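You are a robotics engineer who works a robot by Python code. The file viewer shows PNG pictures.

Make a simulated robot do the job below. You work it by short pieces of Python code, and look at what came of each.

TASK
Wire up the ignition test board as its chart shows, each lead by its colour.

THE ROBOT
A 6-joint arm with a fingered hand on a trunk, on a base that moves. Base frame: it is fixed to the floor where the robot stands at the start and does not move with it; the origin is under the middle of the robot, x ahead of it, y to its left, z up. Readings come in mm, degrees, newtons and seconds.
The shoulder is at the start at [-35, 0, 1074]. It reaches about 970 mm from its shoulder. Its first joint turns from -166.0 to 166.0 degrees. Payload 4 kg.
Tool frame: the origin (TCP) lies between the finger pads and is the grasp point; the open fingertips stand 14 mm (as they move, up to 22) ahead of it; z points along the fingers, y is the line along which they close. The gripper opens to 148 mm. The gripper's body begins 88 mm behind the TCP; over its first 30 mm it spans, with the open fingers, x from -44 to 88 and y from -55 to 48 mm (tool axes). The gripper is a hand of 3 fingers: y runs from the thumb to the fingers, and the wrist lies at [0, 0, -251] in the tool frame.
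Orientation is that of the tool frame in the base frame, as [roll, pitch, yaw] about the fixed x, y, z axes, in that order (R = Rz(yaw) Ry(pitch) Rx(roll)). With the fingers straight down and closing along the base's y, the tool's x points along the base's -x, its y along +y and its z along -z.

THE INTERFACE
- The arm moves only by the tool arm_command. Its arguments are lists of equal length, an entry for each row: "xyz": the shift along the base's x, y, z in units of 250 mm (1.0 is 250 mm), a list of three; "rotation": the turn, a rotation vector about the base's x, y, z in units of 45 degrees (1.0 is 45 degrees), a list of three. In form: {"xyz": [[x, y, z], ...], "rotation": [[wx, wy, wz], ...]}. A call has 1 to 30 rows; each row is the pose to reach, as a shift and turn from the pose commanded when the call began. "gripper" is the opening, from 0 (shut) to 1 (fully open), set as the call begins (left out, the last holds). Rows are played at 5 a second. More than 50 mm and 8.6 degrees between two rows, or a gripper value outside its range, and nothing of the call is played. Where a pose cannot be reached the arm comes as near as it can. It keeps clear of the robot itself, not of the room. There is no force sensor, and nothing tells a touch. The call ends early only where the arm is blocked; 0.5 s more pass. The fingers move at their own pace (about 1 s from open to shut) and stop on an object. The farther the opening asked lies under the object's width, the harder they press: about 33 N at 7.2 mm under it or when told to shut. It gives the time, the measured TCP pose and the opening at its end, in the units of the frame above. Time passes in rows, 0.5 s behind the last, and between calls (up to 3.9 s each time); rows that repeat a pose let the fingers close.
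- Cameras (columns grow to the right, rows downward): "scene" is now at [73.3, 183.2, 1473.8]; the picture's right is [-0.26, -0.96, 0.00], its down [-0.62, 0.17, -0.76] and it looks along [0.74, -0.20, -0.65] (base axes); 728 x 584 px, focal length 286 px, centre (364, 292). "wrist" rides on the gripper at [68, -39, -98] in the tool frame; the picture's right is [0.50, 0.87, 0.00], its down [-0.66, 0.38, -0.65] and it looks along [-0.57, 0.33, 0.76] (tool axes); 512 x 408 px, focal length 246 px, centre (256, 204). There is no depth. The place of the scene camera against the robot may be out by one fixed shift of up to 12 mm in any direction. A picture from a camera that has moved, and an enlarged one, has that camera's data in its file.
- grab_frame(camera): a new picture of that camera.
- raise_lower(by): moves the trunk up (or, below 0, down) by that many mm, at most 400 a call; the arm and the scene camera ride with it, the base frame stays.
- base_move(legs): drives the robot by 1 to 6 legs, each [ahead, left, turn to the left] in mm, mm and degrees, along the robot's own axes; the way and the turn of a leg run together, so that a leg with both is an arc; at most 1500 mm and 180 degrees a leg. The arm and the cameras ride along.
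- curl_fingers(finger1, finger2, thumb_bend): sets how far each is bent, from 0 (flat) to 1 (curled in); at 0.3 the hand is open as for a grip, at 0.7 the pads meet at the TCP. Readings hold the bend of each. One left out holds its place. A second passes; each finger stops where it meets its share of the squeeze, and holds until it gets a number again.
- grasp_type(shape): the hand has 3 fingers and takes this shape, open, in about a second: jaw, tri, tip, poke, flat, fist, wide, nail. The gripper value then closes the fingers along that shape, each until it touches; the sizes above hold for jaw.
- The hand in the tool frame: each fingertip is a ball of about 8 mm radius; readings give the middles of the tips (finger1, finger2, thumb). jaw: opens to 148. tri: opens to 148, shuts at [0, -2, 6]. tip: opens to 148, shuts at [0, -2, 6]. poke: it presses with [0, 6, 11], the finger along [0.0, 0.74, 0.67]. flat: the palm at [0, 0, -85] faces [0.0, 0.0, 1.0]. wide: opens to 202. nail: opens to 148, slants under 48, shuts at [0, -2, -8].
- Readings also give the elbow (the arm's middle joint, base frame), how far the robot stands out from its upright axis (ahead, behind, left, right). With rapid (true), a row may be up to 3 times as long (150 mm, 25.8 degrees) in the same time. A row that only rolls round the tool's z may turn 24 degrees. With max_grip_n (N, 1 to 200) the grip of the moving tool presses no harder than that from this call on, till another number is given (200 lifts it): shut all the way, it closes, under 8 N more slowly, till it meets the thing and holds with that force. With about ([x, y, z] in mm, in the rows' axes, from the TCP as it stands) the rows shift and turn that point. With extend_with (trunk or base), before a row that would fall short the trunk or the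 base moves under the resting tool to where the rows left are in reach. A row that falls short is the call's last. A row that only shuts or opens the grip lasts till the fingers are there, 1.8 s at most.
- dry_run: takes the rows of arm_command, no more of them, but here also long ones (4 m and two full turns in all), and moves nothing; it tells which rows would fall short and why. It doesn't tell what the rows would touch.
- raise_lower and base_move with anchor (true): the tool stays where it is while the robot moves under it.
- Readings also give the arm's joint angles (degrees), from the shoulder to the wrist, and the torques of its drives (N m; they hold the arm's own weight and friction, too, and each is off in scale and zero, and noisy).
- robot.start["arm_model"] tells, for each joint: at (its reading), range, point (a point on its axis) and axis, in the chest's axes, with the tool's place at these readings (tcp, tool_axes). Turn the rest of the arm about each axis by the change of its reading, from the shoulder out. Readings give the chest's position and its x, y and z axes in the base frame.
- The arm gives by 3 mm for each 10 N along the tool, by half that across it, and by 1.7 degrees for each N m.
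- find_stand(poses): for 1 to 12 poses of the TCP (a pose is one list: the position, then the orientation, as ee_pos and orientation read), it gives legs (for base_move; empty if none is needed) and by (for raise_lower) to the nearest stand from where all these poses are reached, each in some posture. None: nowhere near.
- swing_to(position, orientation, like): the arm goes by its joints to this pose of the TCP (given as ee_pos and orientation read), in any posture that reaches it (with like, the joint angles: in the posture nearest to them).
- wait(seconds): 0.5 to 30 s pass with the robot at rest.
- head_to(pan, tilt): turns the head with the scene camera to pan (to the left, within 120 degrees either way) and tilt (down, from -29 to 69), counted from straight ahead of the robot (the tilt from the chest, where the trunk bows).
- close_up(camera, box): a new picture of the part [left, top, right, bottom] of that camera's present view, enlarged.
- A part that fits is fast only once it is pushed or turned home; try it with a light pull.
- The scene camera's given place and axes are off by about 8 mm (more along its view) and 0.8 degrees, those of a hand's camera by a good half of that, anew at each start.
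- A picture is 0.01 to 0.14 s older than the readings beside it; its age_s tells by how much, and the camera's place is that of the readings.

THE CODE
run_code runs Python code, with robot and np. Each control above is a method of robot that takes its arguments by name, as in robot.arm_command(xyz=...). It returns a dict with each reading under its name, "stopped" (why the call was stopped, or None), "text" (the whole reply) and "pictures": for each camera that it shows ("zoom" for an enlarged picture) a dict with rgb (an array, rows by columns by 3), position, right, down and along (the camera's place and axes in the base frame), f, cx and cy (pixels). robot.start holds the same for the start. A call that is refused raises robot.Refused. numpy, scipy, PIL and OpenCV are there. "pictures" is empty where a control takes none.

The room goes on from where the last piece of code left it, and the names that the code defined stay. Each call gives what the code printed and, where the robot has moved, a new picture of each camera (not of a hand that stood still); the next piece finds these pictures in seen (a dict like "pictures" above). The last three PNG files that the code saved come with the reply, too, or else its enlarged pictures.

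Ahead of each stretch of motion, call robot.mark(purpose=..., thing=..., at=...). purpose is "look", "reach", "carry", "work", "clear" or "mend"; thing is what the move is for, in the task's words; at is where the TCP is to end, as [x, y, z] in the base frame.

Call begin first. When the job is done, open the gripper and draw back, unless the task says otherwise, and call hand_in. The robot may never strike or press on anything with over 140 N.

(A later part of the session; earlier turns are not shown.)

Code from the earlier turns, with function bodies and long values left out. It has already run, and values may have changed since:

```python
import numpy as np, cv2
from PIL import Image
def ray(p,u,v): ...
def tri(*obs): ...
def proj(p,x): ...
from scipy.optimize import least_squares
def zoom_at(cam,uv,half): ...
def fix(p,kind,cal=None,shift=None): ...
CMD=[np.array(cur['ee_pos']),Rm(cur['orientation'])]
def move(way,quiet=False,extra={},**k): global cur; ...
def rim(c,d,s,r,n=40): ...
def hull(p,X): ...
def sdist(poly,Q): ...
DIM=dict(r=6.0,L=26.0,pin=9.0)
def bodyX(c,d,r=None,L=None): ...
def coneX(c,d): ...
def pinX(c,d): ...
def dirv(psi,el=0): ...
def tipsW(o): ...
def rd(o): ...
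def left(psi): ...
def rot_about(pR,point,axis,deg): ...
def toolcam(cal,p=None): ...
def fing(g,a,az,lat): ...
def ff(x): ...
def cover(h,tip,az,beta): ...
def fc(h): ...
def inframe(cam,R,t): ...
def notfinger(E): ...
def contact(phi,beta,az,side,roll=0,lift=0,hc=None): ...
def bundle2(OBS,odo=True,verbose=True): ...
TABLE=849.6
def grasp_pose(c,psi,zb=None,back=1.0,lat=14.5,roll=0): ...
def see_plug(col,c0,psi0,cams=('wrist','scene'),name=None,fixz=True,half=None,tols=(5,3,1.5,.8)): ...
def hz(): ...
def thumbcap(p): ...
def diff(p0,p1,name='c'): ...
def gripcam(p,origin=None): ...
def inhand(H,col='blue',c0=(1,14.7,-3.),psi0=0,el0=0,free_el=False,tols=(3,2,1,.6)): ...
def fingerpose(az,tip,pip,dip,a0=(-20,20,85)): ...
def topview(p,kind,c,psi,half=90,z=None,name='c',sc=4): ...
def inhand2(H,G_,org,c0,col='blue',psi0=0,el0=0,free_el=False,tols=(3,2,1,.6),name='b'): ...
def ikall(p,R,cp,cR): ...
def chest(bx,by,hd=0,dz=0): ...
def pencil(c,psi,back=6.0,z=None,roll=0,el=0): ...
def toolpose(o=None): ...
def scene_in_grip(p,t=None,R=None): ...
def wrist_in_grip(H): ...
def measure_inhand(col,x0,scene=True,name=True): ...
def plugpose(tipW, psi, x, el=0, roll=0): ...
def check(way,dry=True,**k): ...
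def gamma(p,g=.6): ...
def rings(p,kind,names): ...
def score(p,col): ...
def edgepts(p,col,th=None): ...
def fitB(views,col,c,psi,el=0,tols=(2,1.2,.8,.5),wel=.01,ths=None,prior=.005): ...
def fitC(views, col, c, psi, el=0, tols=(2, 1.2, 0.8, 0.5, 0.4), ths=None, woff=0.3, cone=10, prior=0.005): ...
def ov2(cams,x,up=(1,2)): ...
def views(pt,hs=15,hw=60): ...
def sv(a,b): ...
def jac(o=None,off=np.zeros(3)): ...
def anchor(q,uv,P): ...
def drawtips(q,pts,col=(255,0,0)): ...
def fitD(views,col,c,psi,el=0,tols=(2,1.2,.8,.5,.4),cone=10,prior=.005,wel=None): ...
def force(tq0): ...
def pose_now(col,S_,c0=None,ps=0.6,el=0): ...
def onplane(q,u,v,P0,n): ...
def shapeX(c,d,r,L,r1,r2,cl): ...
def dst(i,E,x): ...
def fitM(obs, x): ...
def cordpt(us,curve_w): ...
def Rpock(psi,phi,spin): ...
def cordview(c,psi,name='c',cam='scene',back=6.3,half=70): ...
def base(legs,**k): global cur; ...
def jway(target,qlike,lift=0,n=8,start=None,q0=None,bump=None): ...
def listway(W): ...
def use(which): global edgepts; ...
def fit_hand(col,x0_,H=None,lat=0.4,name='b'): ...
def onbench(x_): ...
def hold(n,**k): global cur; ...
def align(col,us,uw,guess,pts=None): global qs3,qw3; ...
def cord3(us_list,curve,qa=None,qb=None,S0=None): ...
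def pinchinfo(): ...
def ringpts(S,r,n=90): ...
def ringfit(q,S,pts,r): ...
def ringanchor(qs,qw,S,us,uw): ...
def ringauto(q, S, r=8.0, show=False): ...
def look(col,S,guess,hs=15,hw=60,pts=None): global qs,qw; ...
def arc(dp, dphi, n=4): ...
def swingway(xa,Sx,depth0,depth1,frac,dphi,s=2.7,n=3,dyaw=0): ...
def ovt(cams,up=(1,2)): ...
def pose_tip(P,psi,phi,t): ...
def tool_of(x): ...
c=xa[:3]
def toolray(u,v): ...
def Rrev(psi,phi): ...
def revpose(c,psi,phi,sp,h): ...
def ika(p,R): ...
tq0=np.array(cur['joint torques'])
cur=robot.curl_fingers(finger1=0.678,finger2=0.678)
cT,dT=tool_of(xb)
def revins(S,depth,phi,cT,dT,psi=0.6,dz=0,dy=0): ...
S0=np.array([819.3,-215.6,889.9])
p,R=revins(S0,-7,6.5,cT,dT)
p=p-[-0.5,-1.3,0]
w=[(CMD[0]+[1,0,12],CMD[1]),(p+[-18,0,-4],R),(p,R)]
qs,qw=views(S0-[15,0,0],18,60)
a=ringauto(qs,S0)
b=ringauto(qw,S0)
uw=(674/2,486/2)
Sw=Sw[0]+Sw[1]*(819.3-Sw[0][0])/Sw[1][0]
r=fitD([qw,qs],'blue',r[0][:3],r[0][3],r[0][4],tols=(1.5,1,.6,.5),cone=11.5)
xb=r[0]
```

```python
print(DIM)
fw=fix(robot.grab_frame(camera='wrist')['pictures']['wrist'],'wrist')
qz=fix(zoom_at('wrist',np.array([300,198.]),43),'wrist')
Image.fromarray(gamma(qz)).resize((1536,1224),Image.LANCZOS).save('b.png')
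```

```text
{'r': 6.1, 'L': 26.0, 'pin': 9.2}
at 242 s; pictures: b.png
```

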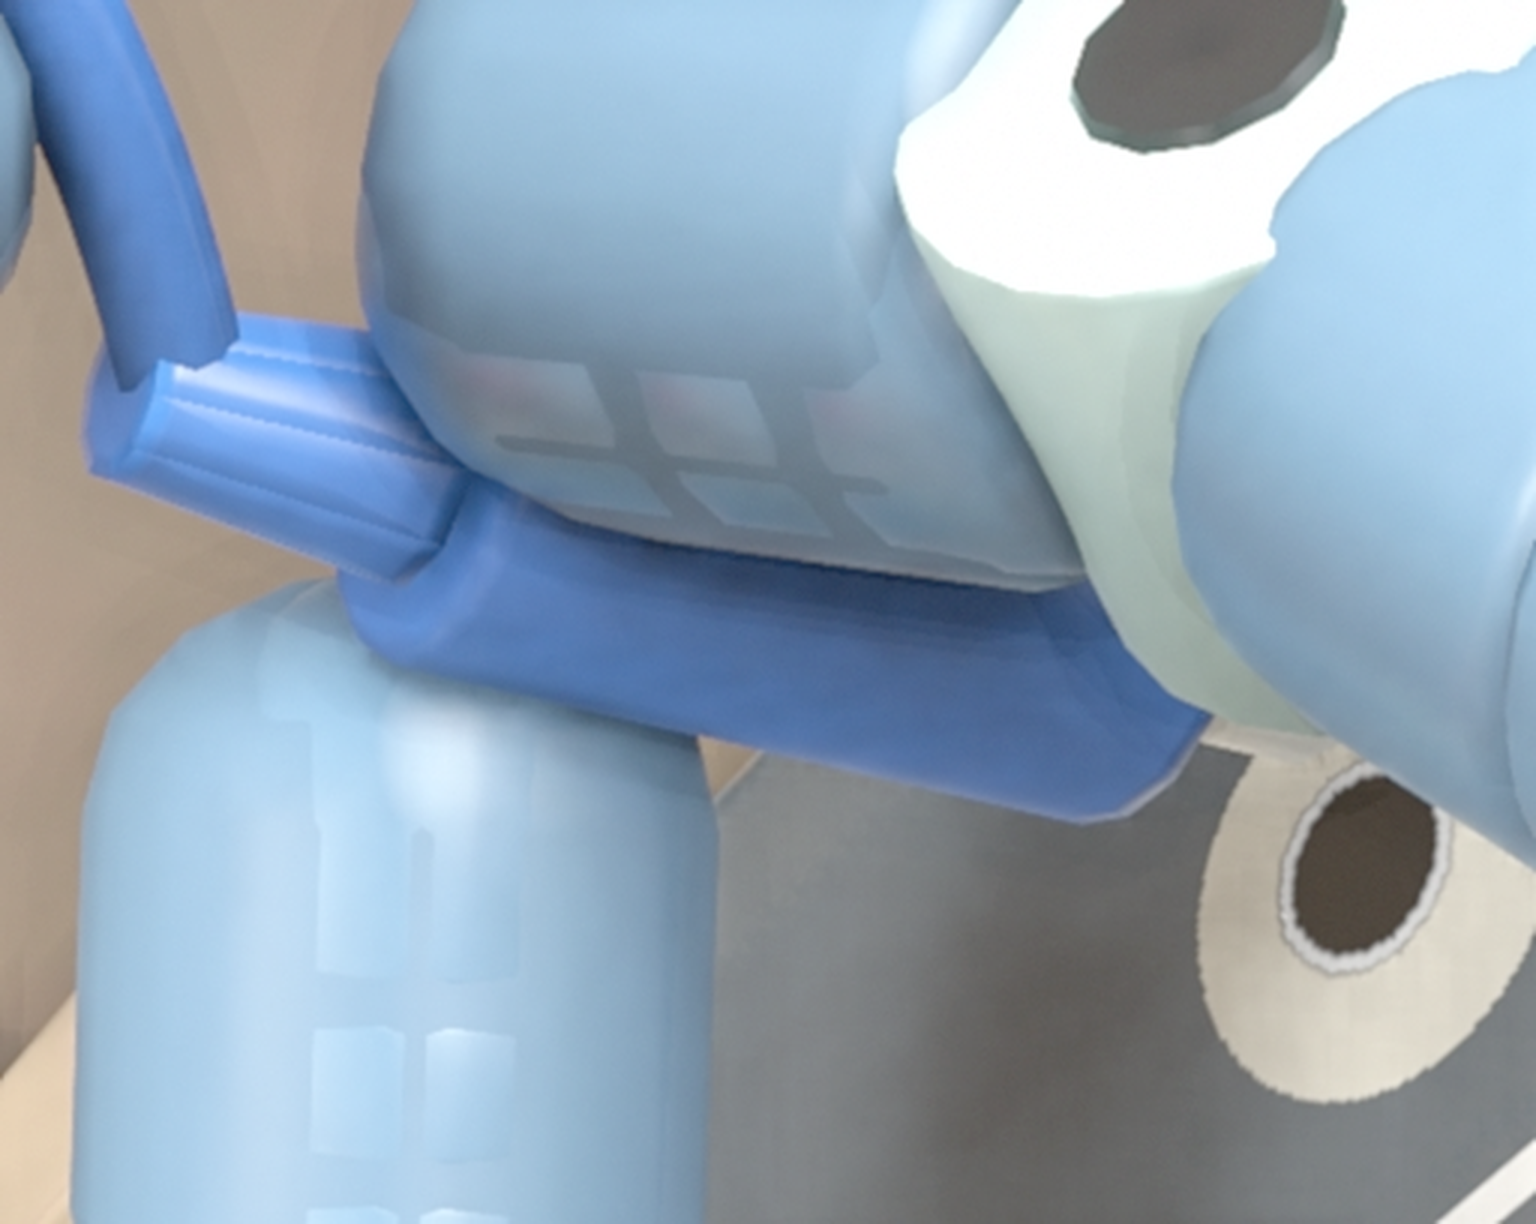

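```python
def coneX2(c,d,L=11.0): return np.vstack([rim(c,d,-13,4.0),rim(c,d,-13-L,2.75)])
def fitS(q,k,pb,pc,pp,x0,prior=None):
    pb,pc,pp=[np.array(a,float).reshape(-1,2)/k for a in (pb,pc,pp)]
    def f(x):
        d=dirv(x[3],x[4]);sc=q['f']/((x[:3]-q['position'])@q['along']);r=[]
        for P,X in ((pb,bodyX(x[:3],d)),(pc,coneX2(x[:3],d)),(pp,pinX(x[:3],d))):
            if len(P): r.append(sdist(hull(q,X),P)/sc)
        if prior: r.append(prior(x))
        return np.concatenate(r)
    s=least_squares(f,x0,x_scale=[1,1,1,2,2]);return s.x,s.fun
pc=[(238,313),(365,329),(105,343),(86,395),(83,440),(92,473),(240,527),(385,580)]
pb=[(338,575),(347,612),(365,645),(400,668),(700,737),(850,771),(1000,805),(1085,823),(1130,814),(1178,778),(1210,718)]
pp=[(1200,742),(1250,755),(1300,768)]
x,fu=fitS(qz,3,pb,pc,[],xb);print(x,np.abs(fu).mean().round(3),fu.round(2));tool_of(x)
t,Rt=toolpose()
for zz in (7,8,9,10,11):
    x,fu=fitS(qz,3,pb,pc,[],xb,prior=lambda x:[(Rt.T@(x[:3]-t))[2]-zz]);print(zz,x,np.sqrt((fu**2).mean()).round(3),Rt.T@(x[:3]-t),'tip',x[:3]+22.2*dirv(x[3],x[4]))
o_,d_=ray(qz,1366/3,866/3);print(o_+d_*(819.3-o_[0])/d_[0],d_)
```

```text
[ 789.86 -211.4   894.      3.97   -7.22] 0.164 [ 0.3   0.35  0.26 -0.05 -0.13 -0.13 -0.13 -0.01  0.15  0.21 -0.02 -0.2
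 -0.18 -0.16 -0.1  -0.07 -0.02 -0.28 -0.35]
plug in tool [ 4.17 14.62  4.14] [0.06 0.97 0.24] tip above bench 41.518249749005236
7 [ 791.9  -213.14  891.38    6.13   -3.77] 0.203 [ 2.41 16.32  6.97] tip [ 813.93 -210.78  889.92]
8 [ 792.6  -213.75  890.47    6.98   -2.39] 0.212 [ 1.79 16.91  7.96] tip [ 814.62 -211.06  889.54]
9 [ 793.31 -214.35  889.56    7.93   -0.95] 0.223 [ 1.19 17.49  8.94] tip [ 815.29 -211.29  889.19]
10 [ 794.   -214.95  888.65    9.01    0.64] 0.238 [ 0.58 18.07  9.92] tip [ 815.93 -211.47  888.9 ]
11 [ 794.69 -215.55  887.75   10.19    2.37] 0.256 [-0.02 18.65 10.9 ] tip [ 816.52 -211.62  888.67]
[ 819.3  -215.41  891.2 ] [ 0.67 -0.4  -0.63]
at 242 s; pictures: none, as the robot has not moved
```

```python
x,fu=fitS(qz,3,pb,pc,[],xb,prior=lambda x:[(Rt.T@(x[:3]-t))[2]-9.3]);xb=x;cT,dT=tool_of(xb)
Tw=xb[:3]+22.2*dirv(xb[3],xb[4]);Sw=o_+d_*(819.3-o_[0])/d_[0]
off=CMD[0]-np.array(cur['ee_pos'])
p,R=rot_about((CMD[0],CMD[1]),Tw+off,[0,0,1],-6.5);p=p+(Sw+[-1.5,0,0]-Tw)
robot.mark(purpose='carry',thing='second blue plug to MAGNETO PULSE',at=list(map(float,p)))
o=move([(p,R)],step=2.5,astep=2.5)
def wz(c=(300,198.),h=43,k=3):
    global qz
    qz=fix(zoom_at('wrist',np.array(c,float),h),'wrist');Image.fromarray(gamma(qz)).resize((512*k,408*k),Image.LANCZOS).save('b.png');return qz
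qz0=qz;wz();tq0=np.array(cur['joint torques'])
```

```text
plug in tool [ 1.01 17.67  9.24] [0.13 0.98 0.12] tip above bench 39.495569765193636
t 243.3 pos [777.1, -216.2, 899.5] err [-0.5  -1.38 -0.42] aerr [-0.13 -0.29 -0.3 ] 
 q [19.6, 52.1, 0.0, 47.0, 5.1, 65.3, -14.6] tips [[10.8, 3.8, 6.0], [-11.3, 11.1, 6.1], [-0.4, -18.6, 6.0]] [0.68, 0.67, 0.64] base [134.8, 10.2, 0.4] chest [68.7, 7.1, 1079.3]
at 243 s; pictures: scene, wrist, b.png
```

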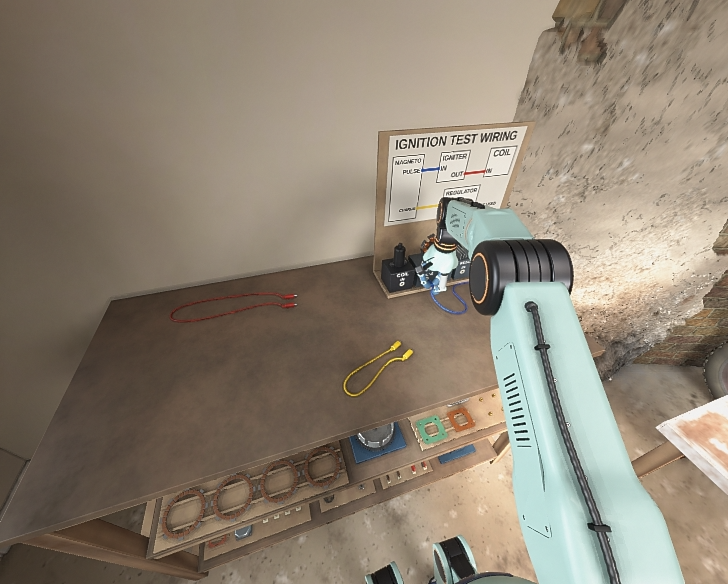

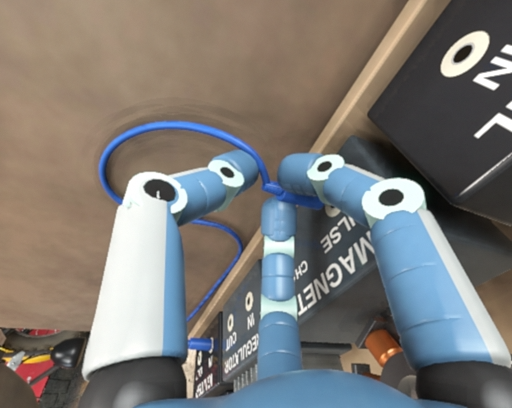

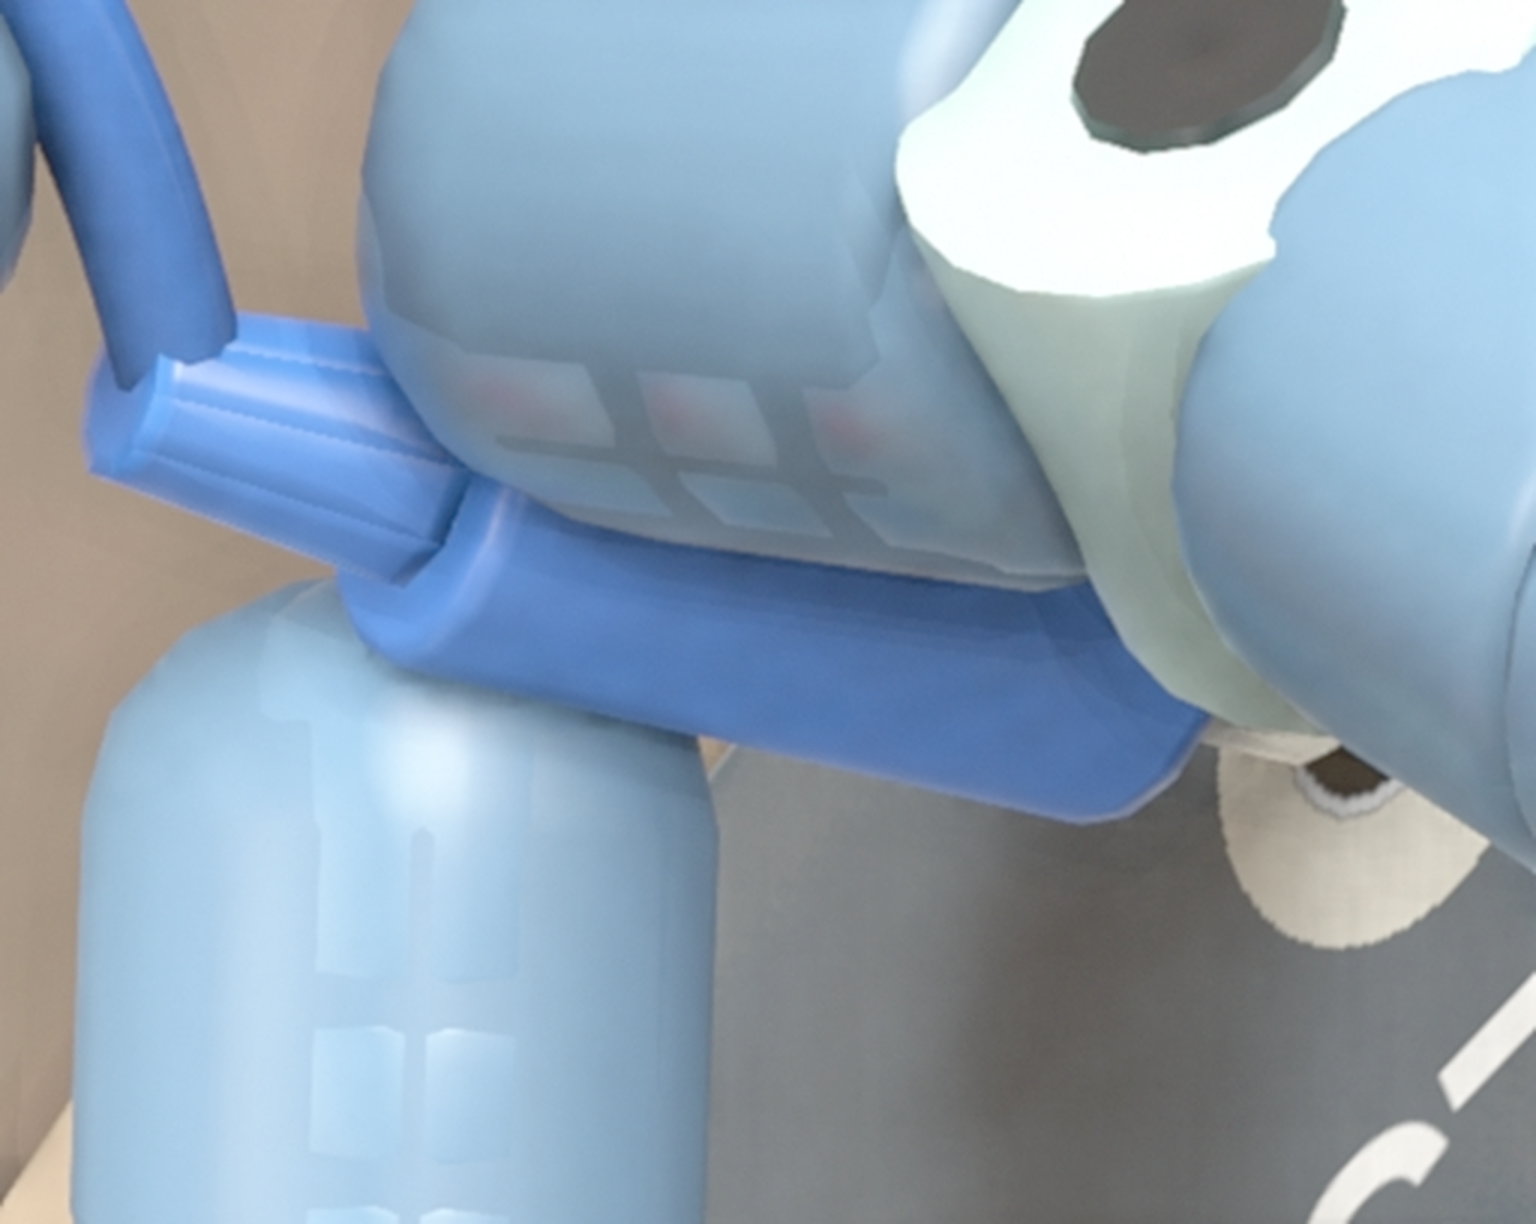

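```python
def holeT(q,S,pts=None,k=3):
    # hole centre relative to the held plug's tip, base axes, assuming the face plane at S[0]
    b=ringauto(q,S) if pts is None else ringfit(q,S,np.array(pts,float)/k,8.0)
    o_,d_=ray(q,*b[0]);Sw=o_+d_*(S[0]-o_[0])/d_[0];t,Rt=toolpose();print('ring',b[0]*k,b[1],'S',Sw.round(1),'tip-S',(t+Rt@(cT+22.2*dT)-Sw).round(1));return Sw
Sw=holeT(qz,Sw,[(1217,760),(1225,840),(1255,905),(1300,941),(1345,948),(1400,930),(1450,890),(1488,845)])
p=CMD[0]+[3.5,0,0]
robot.mark(purpose='work',thing='second blue plug into MAGNETO PULSE',at=list(map(float,p)))
o=move([(p,CMD[1])],step=1.8)
print(force(tq0));wz()
```

```text
ring [1373.68  717.37] [1.6 0.4 0.5 0.6 0.2 0.3 0.3 1.1] S [ 819.3 -215.5  892.4] tip-S [-1.4 -1.2 -0.1]
t 244.0 pos [780.3, -216.0, 899.1] err [-0.8  -1.18 -0.82] aerr [-0.12 -0.19 -0.3 ] 
 q [19.5, 52.9, 0.0, 45.4, 5.1, 66.1, -14.4] tips [[10.8, 3.8, 6.0], [-11.1, 10.2, 5.6], [-0.4, -18.6, 6.0]] [0.69, 0.67, 0.64] base [134.8, 10.2, 0.4] chest [68.5, 7.1, 1079.3]
[1.6 0.  0.2]
at 244 s; pictures: scene, wrist, b.png
```

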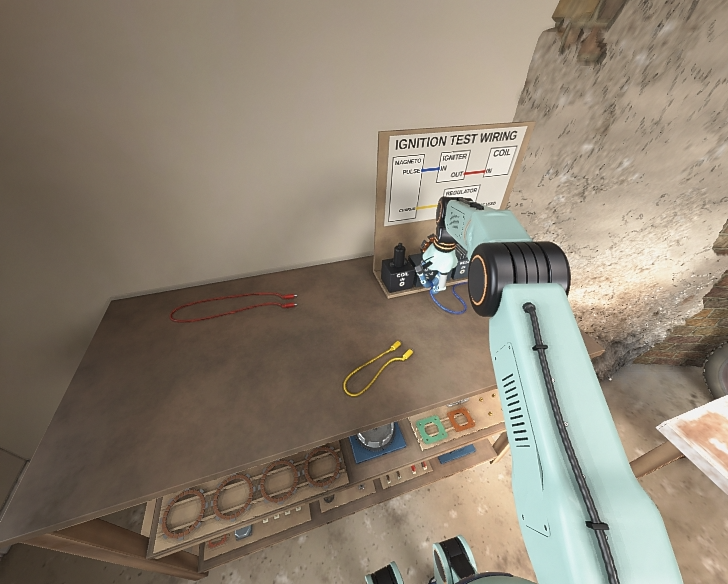

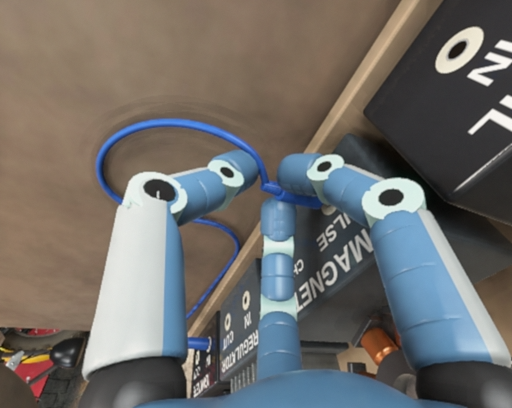

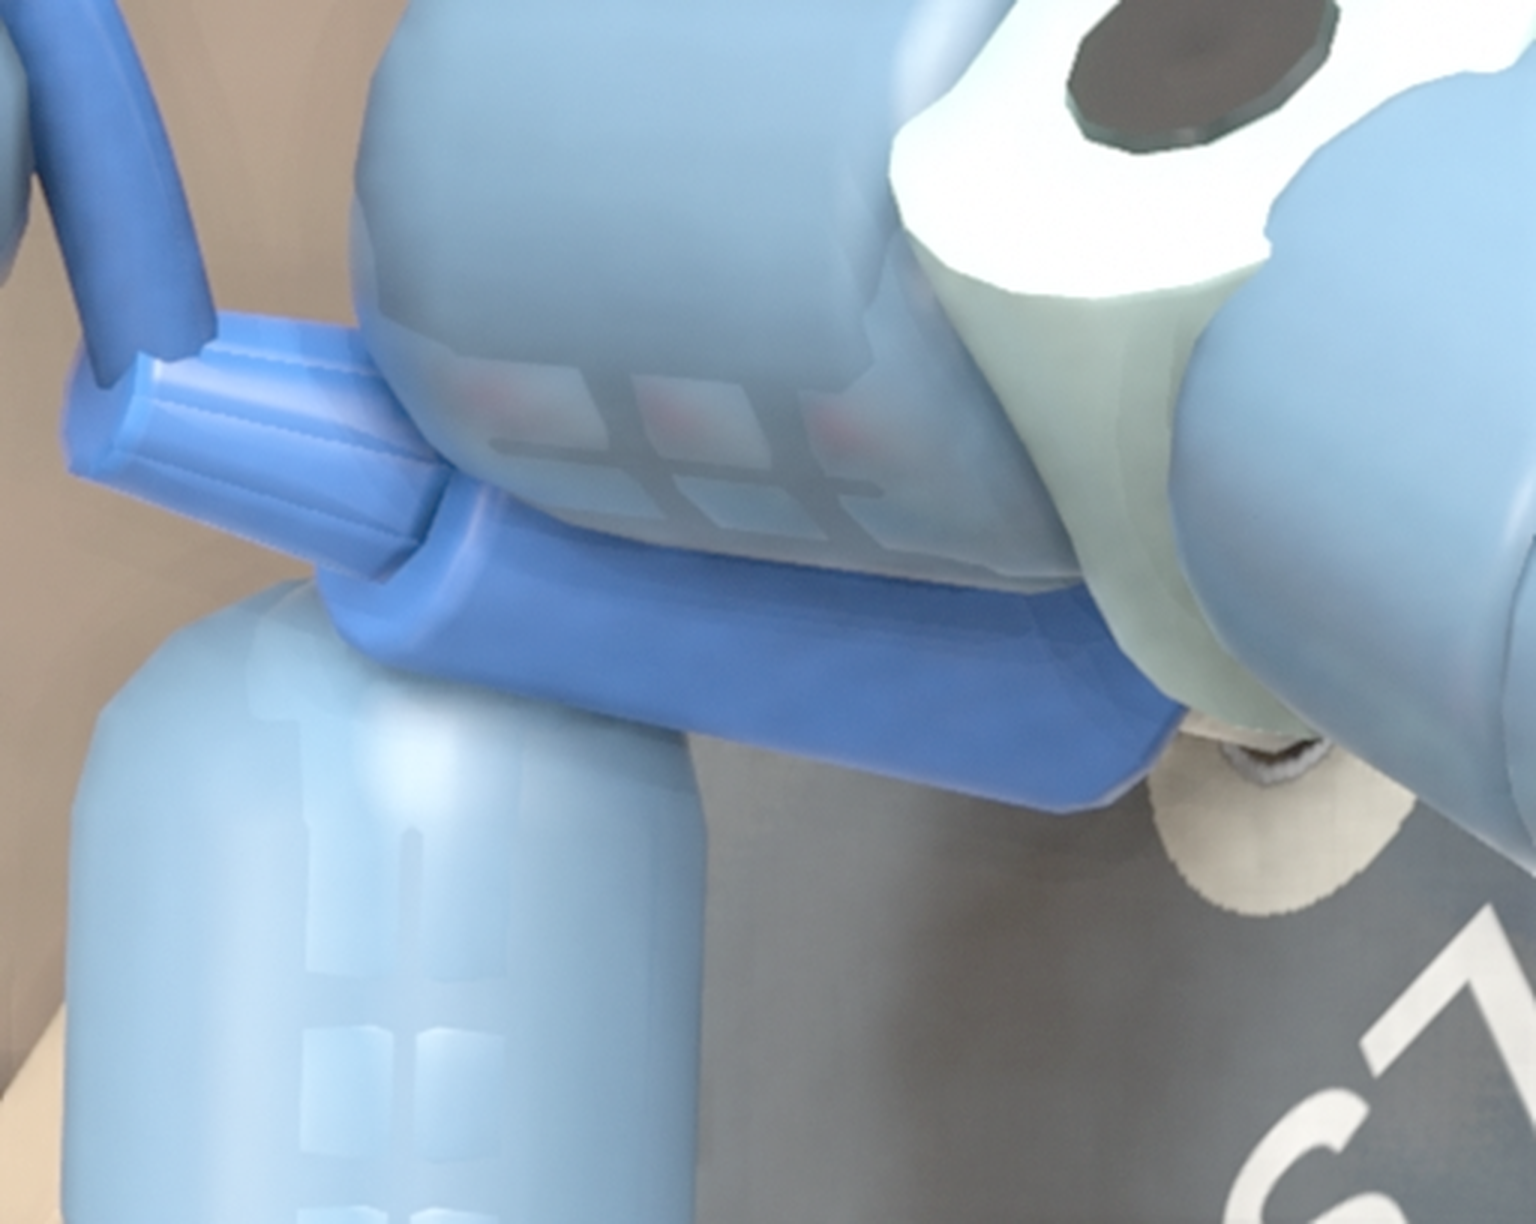

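```python
cur=robot.curl_fingers(thumb_bend=0.675);rd(cur);print(force(tq0),cur['ee_pos'])
wz((290,196),52)
qs,_=views(S0-[20,0,0],16,60);Image.fromarray(gamma(qs)).save('a.png')
```

```text
244.8 [0.64, 0.68, 0.67] [[15.2, 11.7, 7.5], [-9.0, 12.1, 4.6], [-0.1, -15.1, 6.1]]
[ 1.3 -0.1 -0. ] [780.4, -215.8, 898.8]
at 245 s; pictures: scene, wrist, b.png, a.png
```

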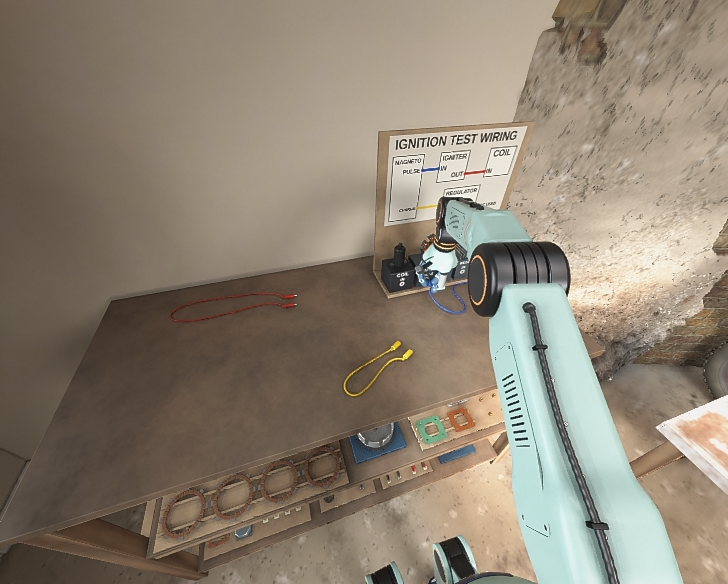

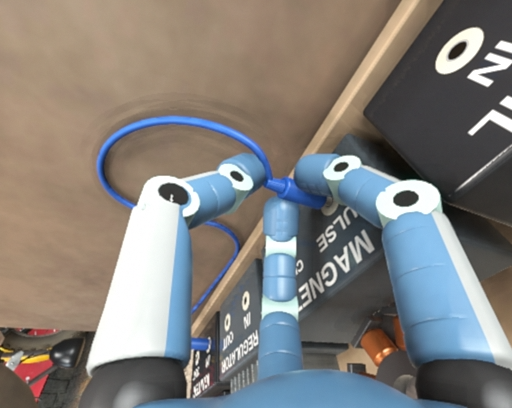

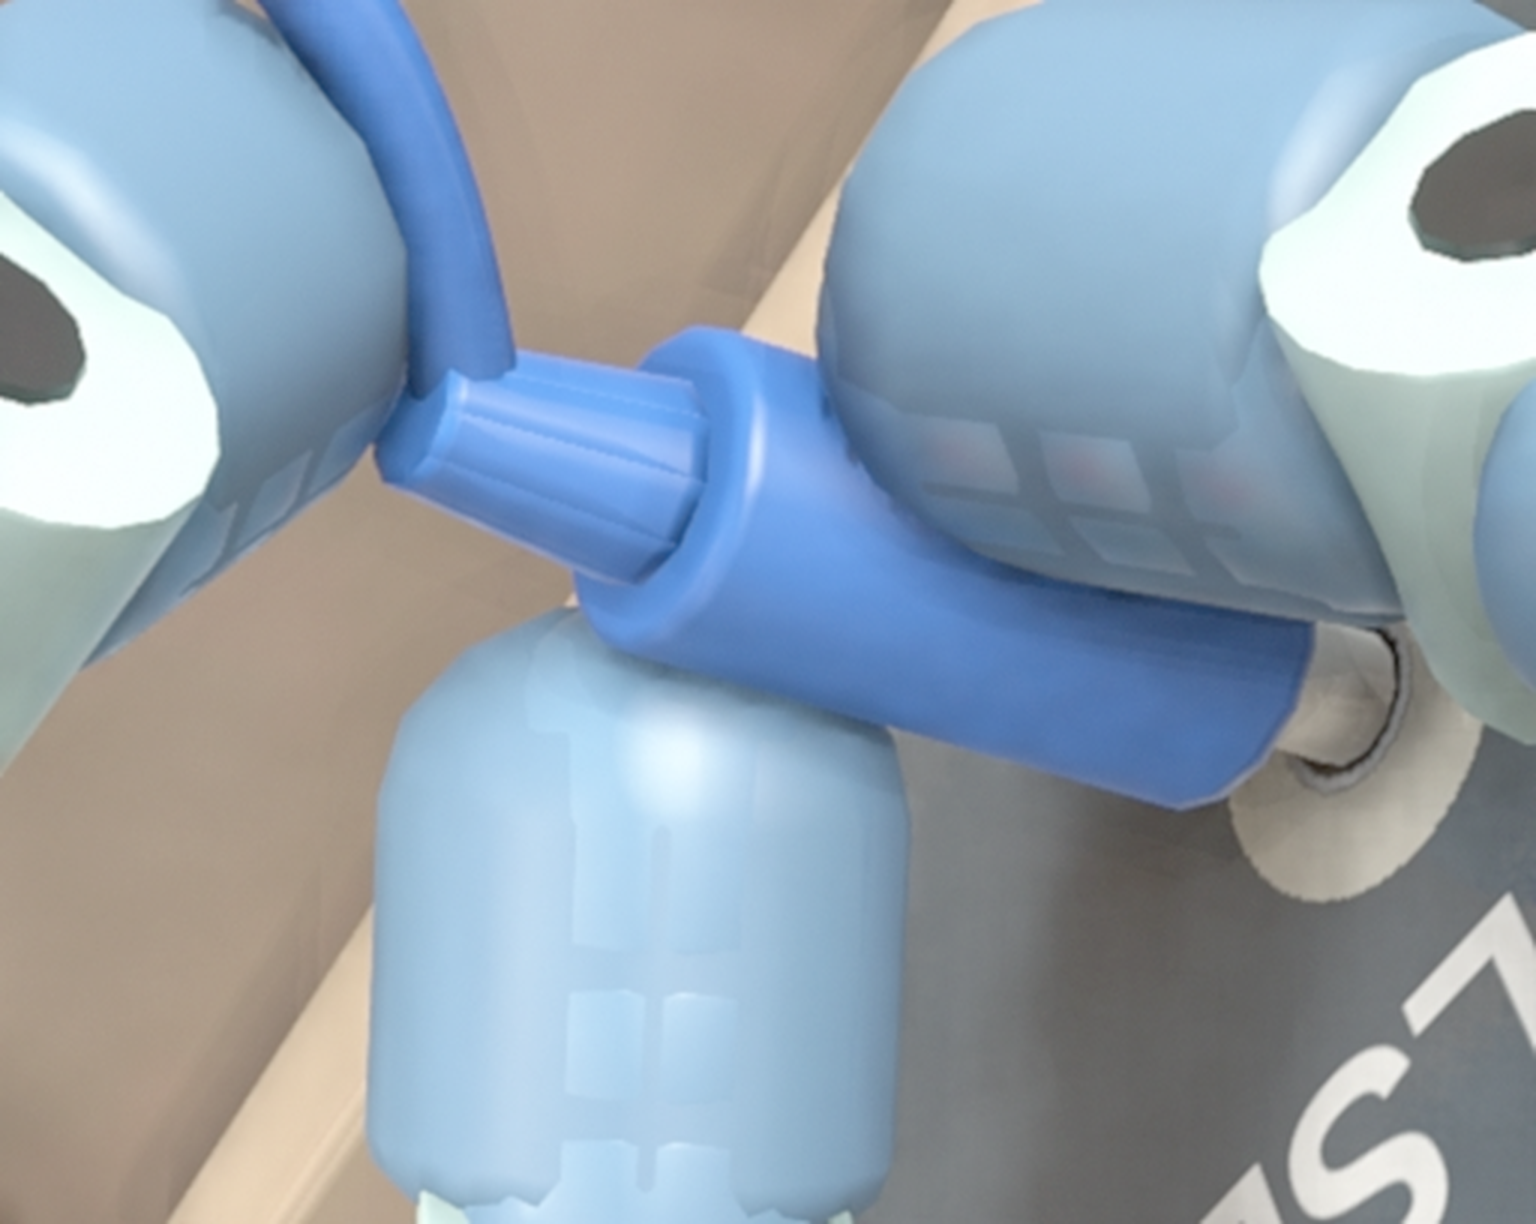

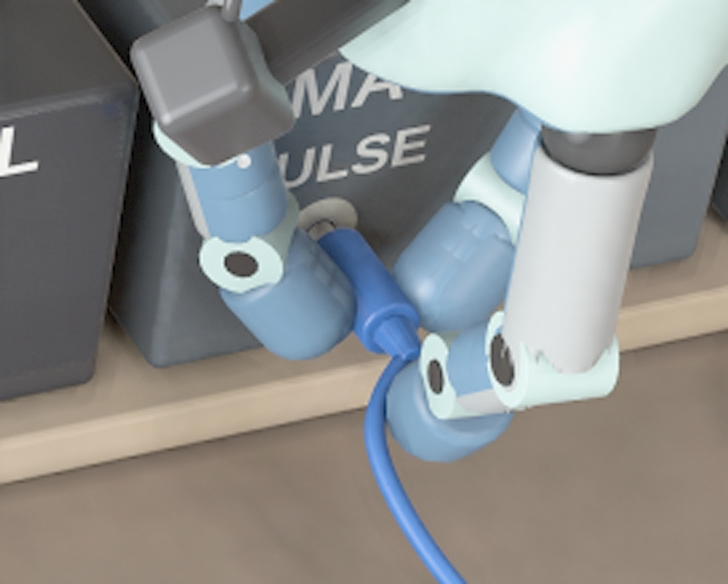

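```python
b=ringfit(qz,Sw,np.array([(1229,800),(1240,850),(1275,888),(1320,902),(1370,888),(1420,845),(1460,785),(1480,725)],float)/3,8.0);print(b[0]*3,b[1])
o_,d_=ray(qz,*b[0]);Sw=o_+d_*(819.3-o_[0])/d_[0];print(Sw)
pc=[(520,351),(630,370),(375,450),(383,482),(500,533),(575,566)]
pb=[(640,365),(668,338),(705,324),(745,334),(810,357),(576,575),(583,612),(605,642),(900,729),(1050,772),(1180,809),(1225,797),(1262,768),(1295,705),(1311,640)]
def onaxis(x):
    d=dirv(x[3],x[4]);s=(Sw[0]-x[0])/d[0];return ((x[:3]+s*d)-Sw)[1:]*1.0
x,fu=fitS(qz,3,pb,pc,[],np.r_[Sw-19*dirv(-3,-3),-3,-3],prior=onaxis);print(x,np.sqrt((fu**2).mean()).round(3),'tip-S',x[:3]+22.2*dirv(x[3],x[4])-Sw);tool_of(x)
print('tips-S',tipsW(cur)-Sw,'cone end',x[:3]-24*dirv(x[3],x[4])-Sw)
x2,fu=fitS(qz,3,pb,pc,[],x);print(x2,np.sqrt((fu**2).mean()).round(3),'tip-S',x2[:3]+22.2*dirv(x2[3],x2[4])-Sw)
```

```text
[1351.23  706.66] [0.8 0.8 0.1 0.2 0.2 0.4 0.1 0.7]
[ 819.3  -216.22  889.93]
[ 798.83 -215.41  890.66   -1.88   -1.15] 0.274 tip-S [1.72 0.08 0.28]
plug in tool [ 2.39 17.21 10.22] [0.08 0.99 0.14] tip above bench 40.599061330951486
tips-S [[-24.84  14.17   2.76]
 [-27.39  -9.89   5.73]
 [-53.11   1.85   1.05]] cone end [-44.45   1.59   1.21]
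[ 795.94 -212.34  895.02   -4.94   -6.34] 0.18 tip-S [-1.37  1.98  2.63]
at 245 s; pictures: none, as the robot has not moved
```

```python
off=CMD[0]-np.array(cur['ee_pos'])
p,R=rot_about((CMD[0],CMD[1]),Sw+[-42,1.5,1.5]+off,left(0.6),-6);p=p+[6.5,-1.2,-0.3]
robot.mark(purpose='work',thing='push second blue plug home in MAGNETO PULSE',at=list(map(float,p)))
o=move([(p,R)],step=1.7,astep=2)
print(force(tq0));wz((290,196),52)
qs,_=views(S0-[20,0,0],16,60);Image.fromarray(gamma(qs)).save('a.png')
```

```text
t 246.5 pos [783.2, -216.7, 899.0] err [-3.61 -0.67 -0.9 ] aerr [-0.26  0.19  0.07] 
 q [20.1, 48.7, 0.0, 54.7, 7.9, 55.8, -17.2] tips [[13.9, 11.8, 5.9], [-7.9, 13.4, 4.3], [0.2, -13.8, 6.3]] [0.64, 0.68, 0.66] base [134.8, 10.2, 0.4] chest [66.4, 7.7, 1079.3]
[ 7.2 -0.6 -0.9]
at 246 s; pictures: scene, wrist, b.png, a.png
```

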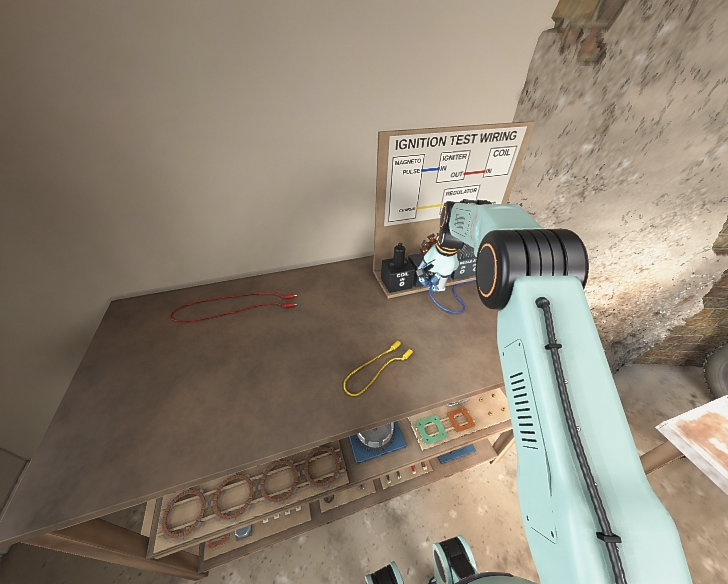

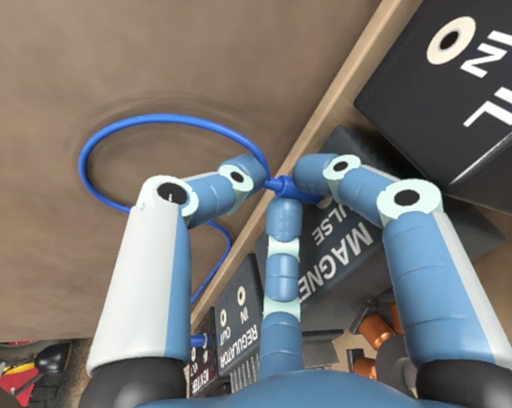

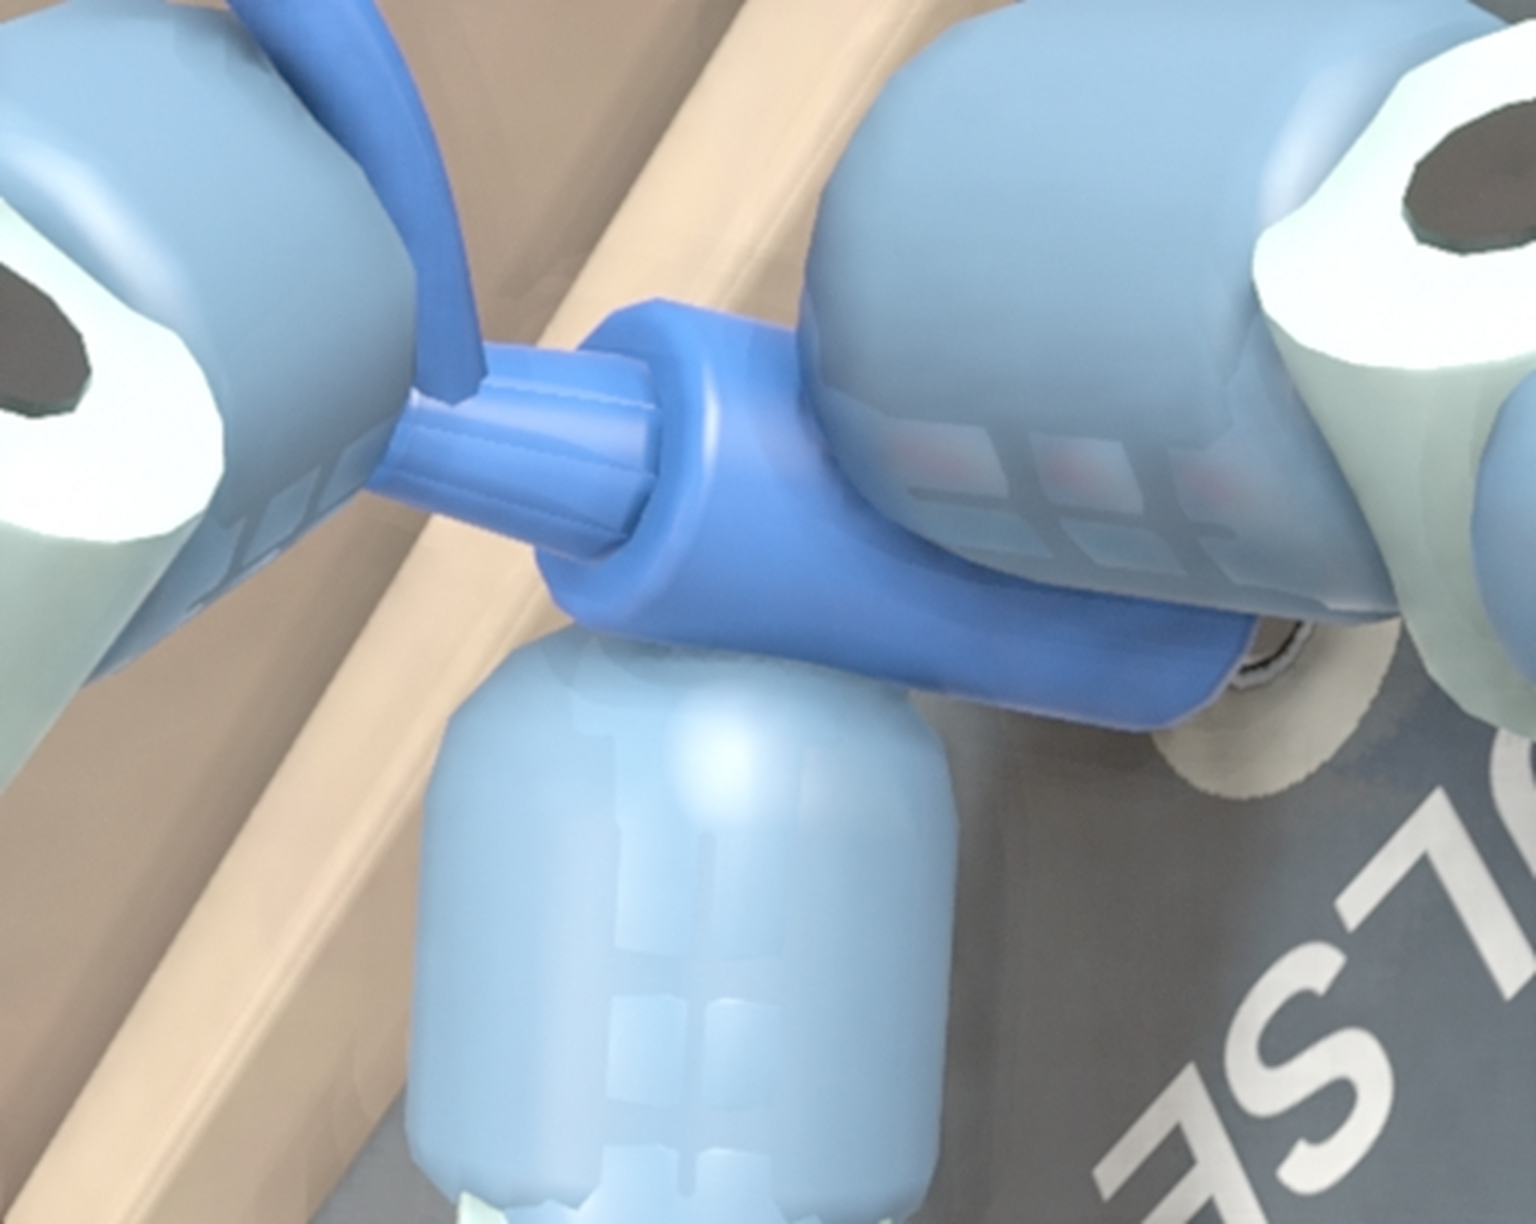

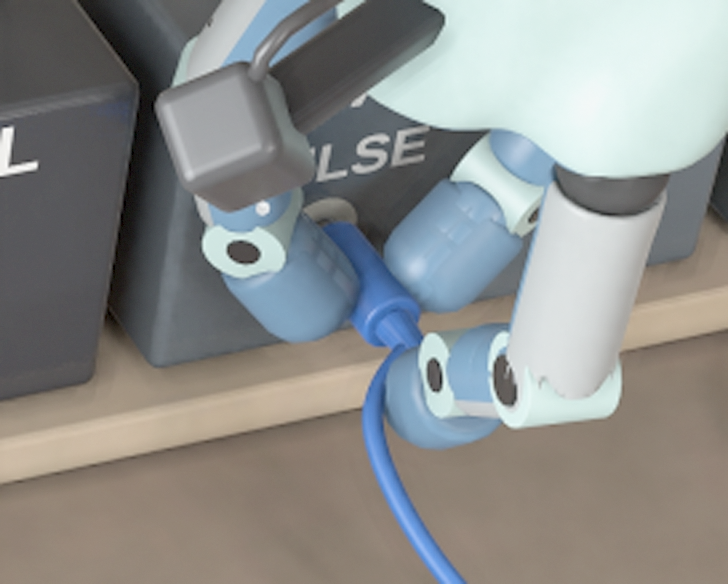

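```python
def infit(ring,pb,pc,k=3,xf=819.3):
    global Sw
    b=ringfit(qz,Sw,np.array(ring,float)/k,8.0);o_,d_=ray(qz,*b[0]);Sw=o_+d_*(xf-o_[0])/d_[0]
    x,fu=fitS(qz,k,pb,pc,[],np.r_[Sw-18*dirv(0,0),0,0],prior=onaxis)
    print('S',Sw.round(1),b[1].max(),'plug',x,np.sqrt((fu**2).mean()).round(3),'tip-S',x[:3]+22.2*dirv(x[3],x[4])-Sw)
    print('tips-S',(tipsW(cur)-Sw).round(1).tolist(),'cone end',x[:3]-24*dirv(x[3],x[4])-Sw);return x
x=infit([(1155,735),(1185,775),(1240,799),(1300,780),(1350,730),(1385,675),(1399,628)],[(578,350),(615,315),(660,298),(720,311),(795,331),(536,550),(548,590),(575,622),(910,688),(1030,712),(1140,730),(1185,718),(1222,685),(1255,625)],[(490,343),(570,350),(370,490),(450,517),(530,543)])
```

```text
S [ 819.3 -214.6  889.7] 0.9 plug [ 801.5  -215.33  889.16    2.58    2.24] 0.172 tip-S [4.36 0.29 0.35]
tips-S [[-22.0, 10.5, 6.2], [-23.0, -11.3, 7.9], [-48.2, -0.6, 0.2]] cone end [-41.76  -1.79  -1.46]
at 246 s; pictures: none, as the robot has not moved
```

```python
off=CMD[0]-np.array(cur['ee_pos'])
p,R=rot_about((CMD[0],CMD[1]),Sw+[-42,0,0]+off,left(0.6),-3);p=p+[6.5,0.3,-0.3]
robot.mark(purpose='work',thing='push second blue plug home in MAGNETO PULSE',at=list(map(float,p)))
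o=move([(p,R)],step=2.2,astep=2)
print(force(tq0));wz((290,196),52)
qs,_=views(S0-[20,0,0],16,60);Image.fromarray(gamma(qs)).save('a.png')
```

```text
t 247.7 pos [789.5, -216.6, 900.2] err [-3.31 -0.86  0.3 ] aerr [-0.12 -0.04 -0.28] 
 q [20.3, 47.4, 0.0, 57.9, 10.1, 51.2, -18.6] tips [[13.0, 12.5, 6.0], [-6.4, 14.7, 2.8], [-0.4, -16.0, 6.9]] [0.65, 0.68, 0.67] base [134.8, 10.2, 0.4] chest [66.4, 7.7, 1079.3]
[ 8.2 -0.3 -1.1]
at 248 s; pictures: scene, wrist, b.png, a.png
```

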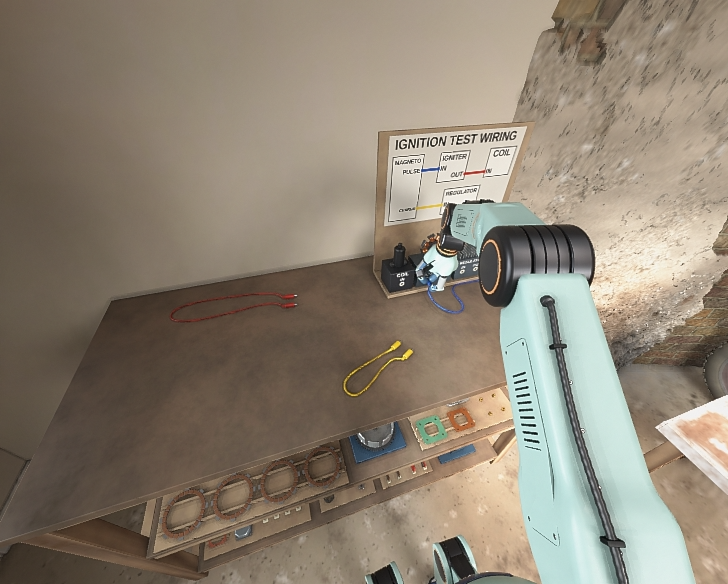

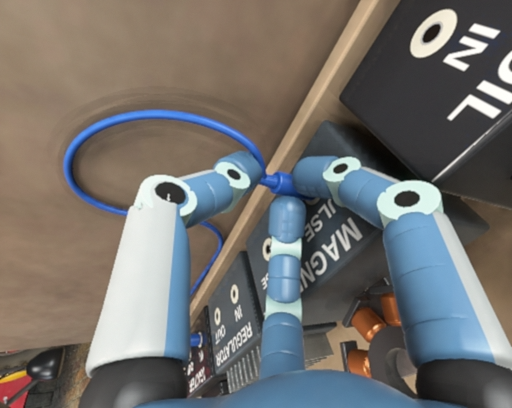

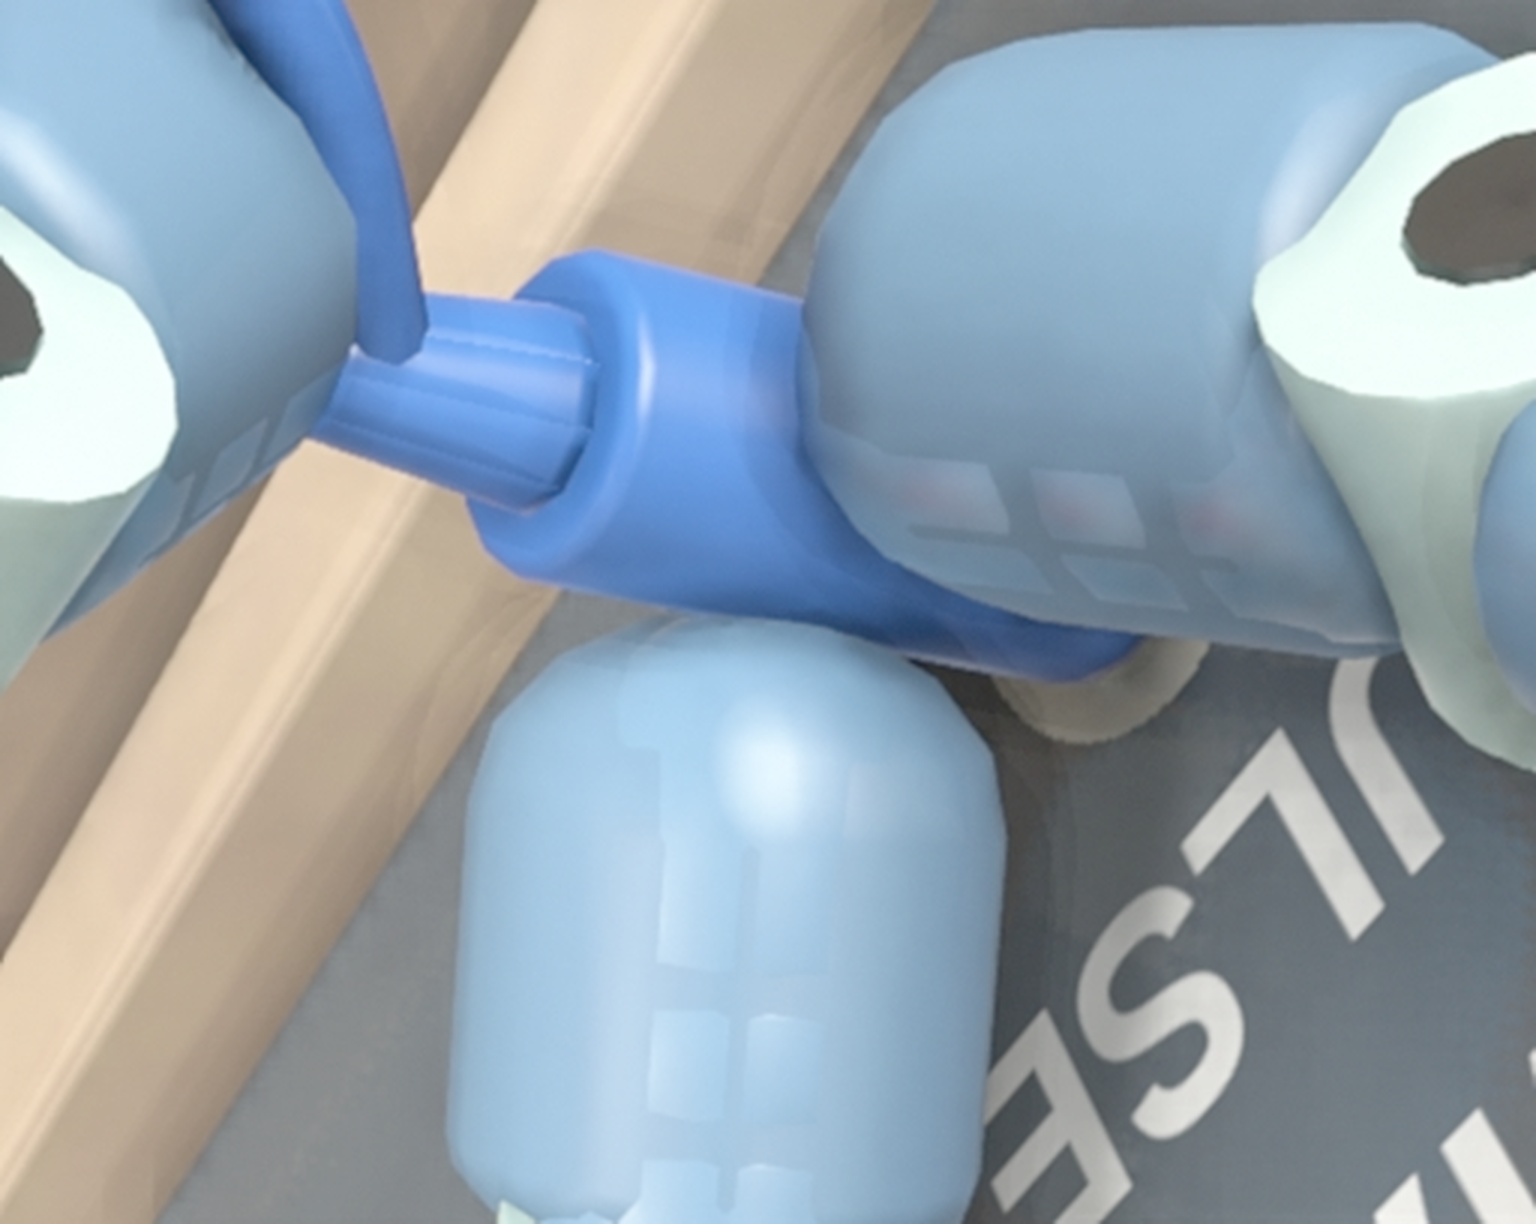

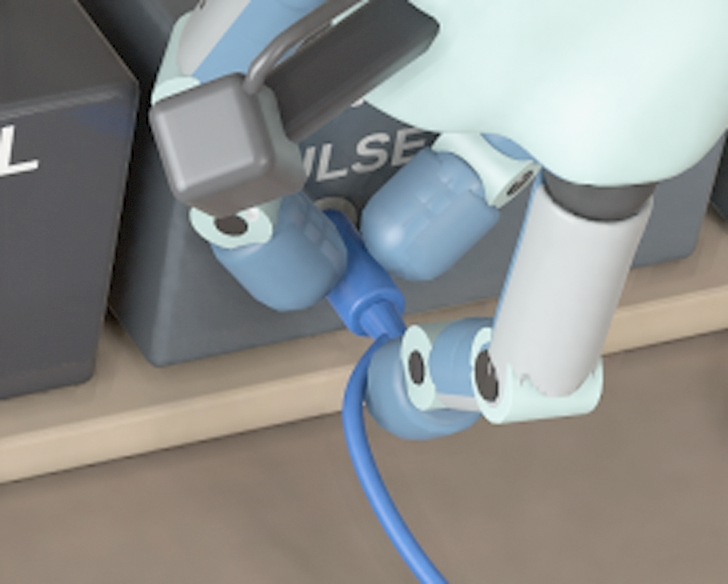

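```python
x=infit([(998,680),(1012,712),(1040,736),(1080,744),(1130,729),(1175,695),(1208,650)],[(515,298),(555,262),(598,249),(700,275),(800,298),(468,500),(482,545),(515,575),(650,603),(920,660),(1060,684),(1105,670),(1140,640)],[(430,292),(510,299),(310,440),(390,467),(460,493)])
```

```text
S [ 819.3 -215.4  890.8] 1.2 plug [ 805.39 -214.9   890.28   -1.03    1.9 ] 0.135 tip-S [8.27 0.06 0.24]
tips-S [[-14.8, 10.3, 7.2], [-15.7, -9.2, 10.6], [-43.3, -0.0, -1.5]] cone end [-37.9    0.88  -1.29]
at 248 s; pictures: none, as the robot has not moved
```

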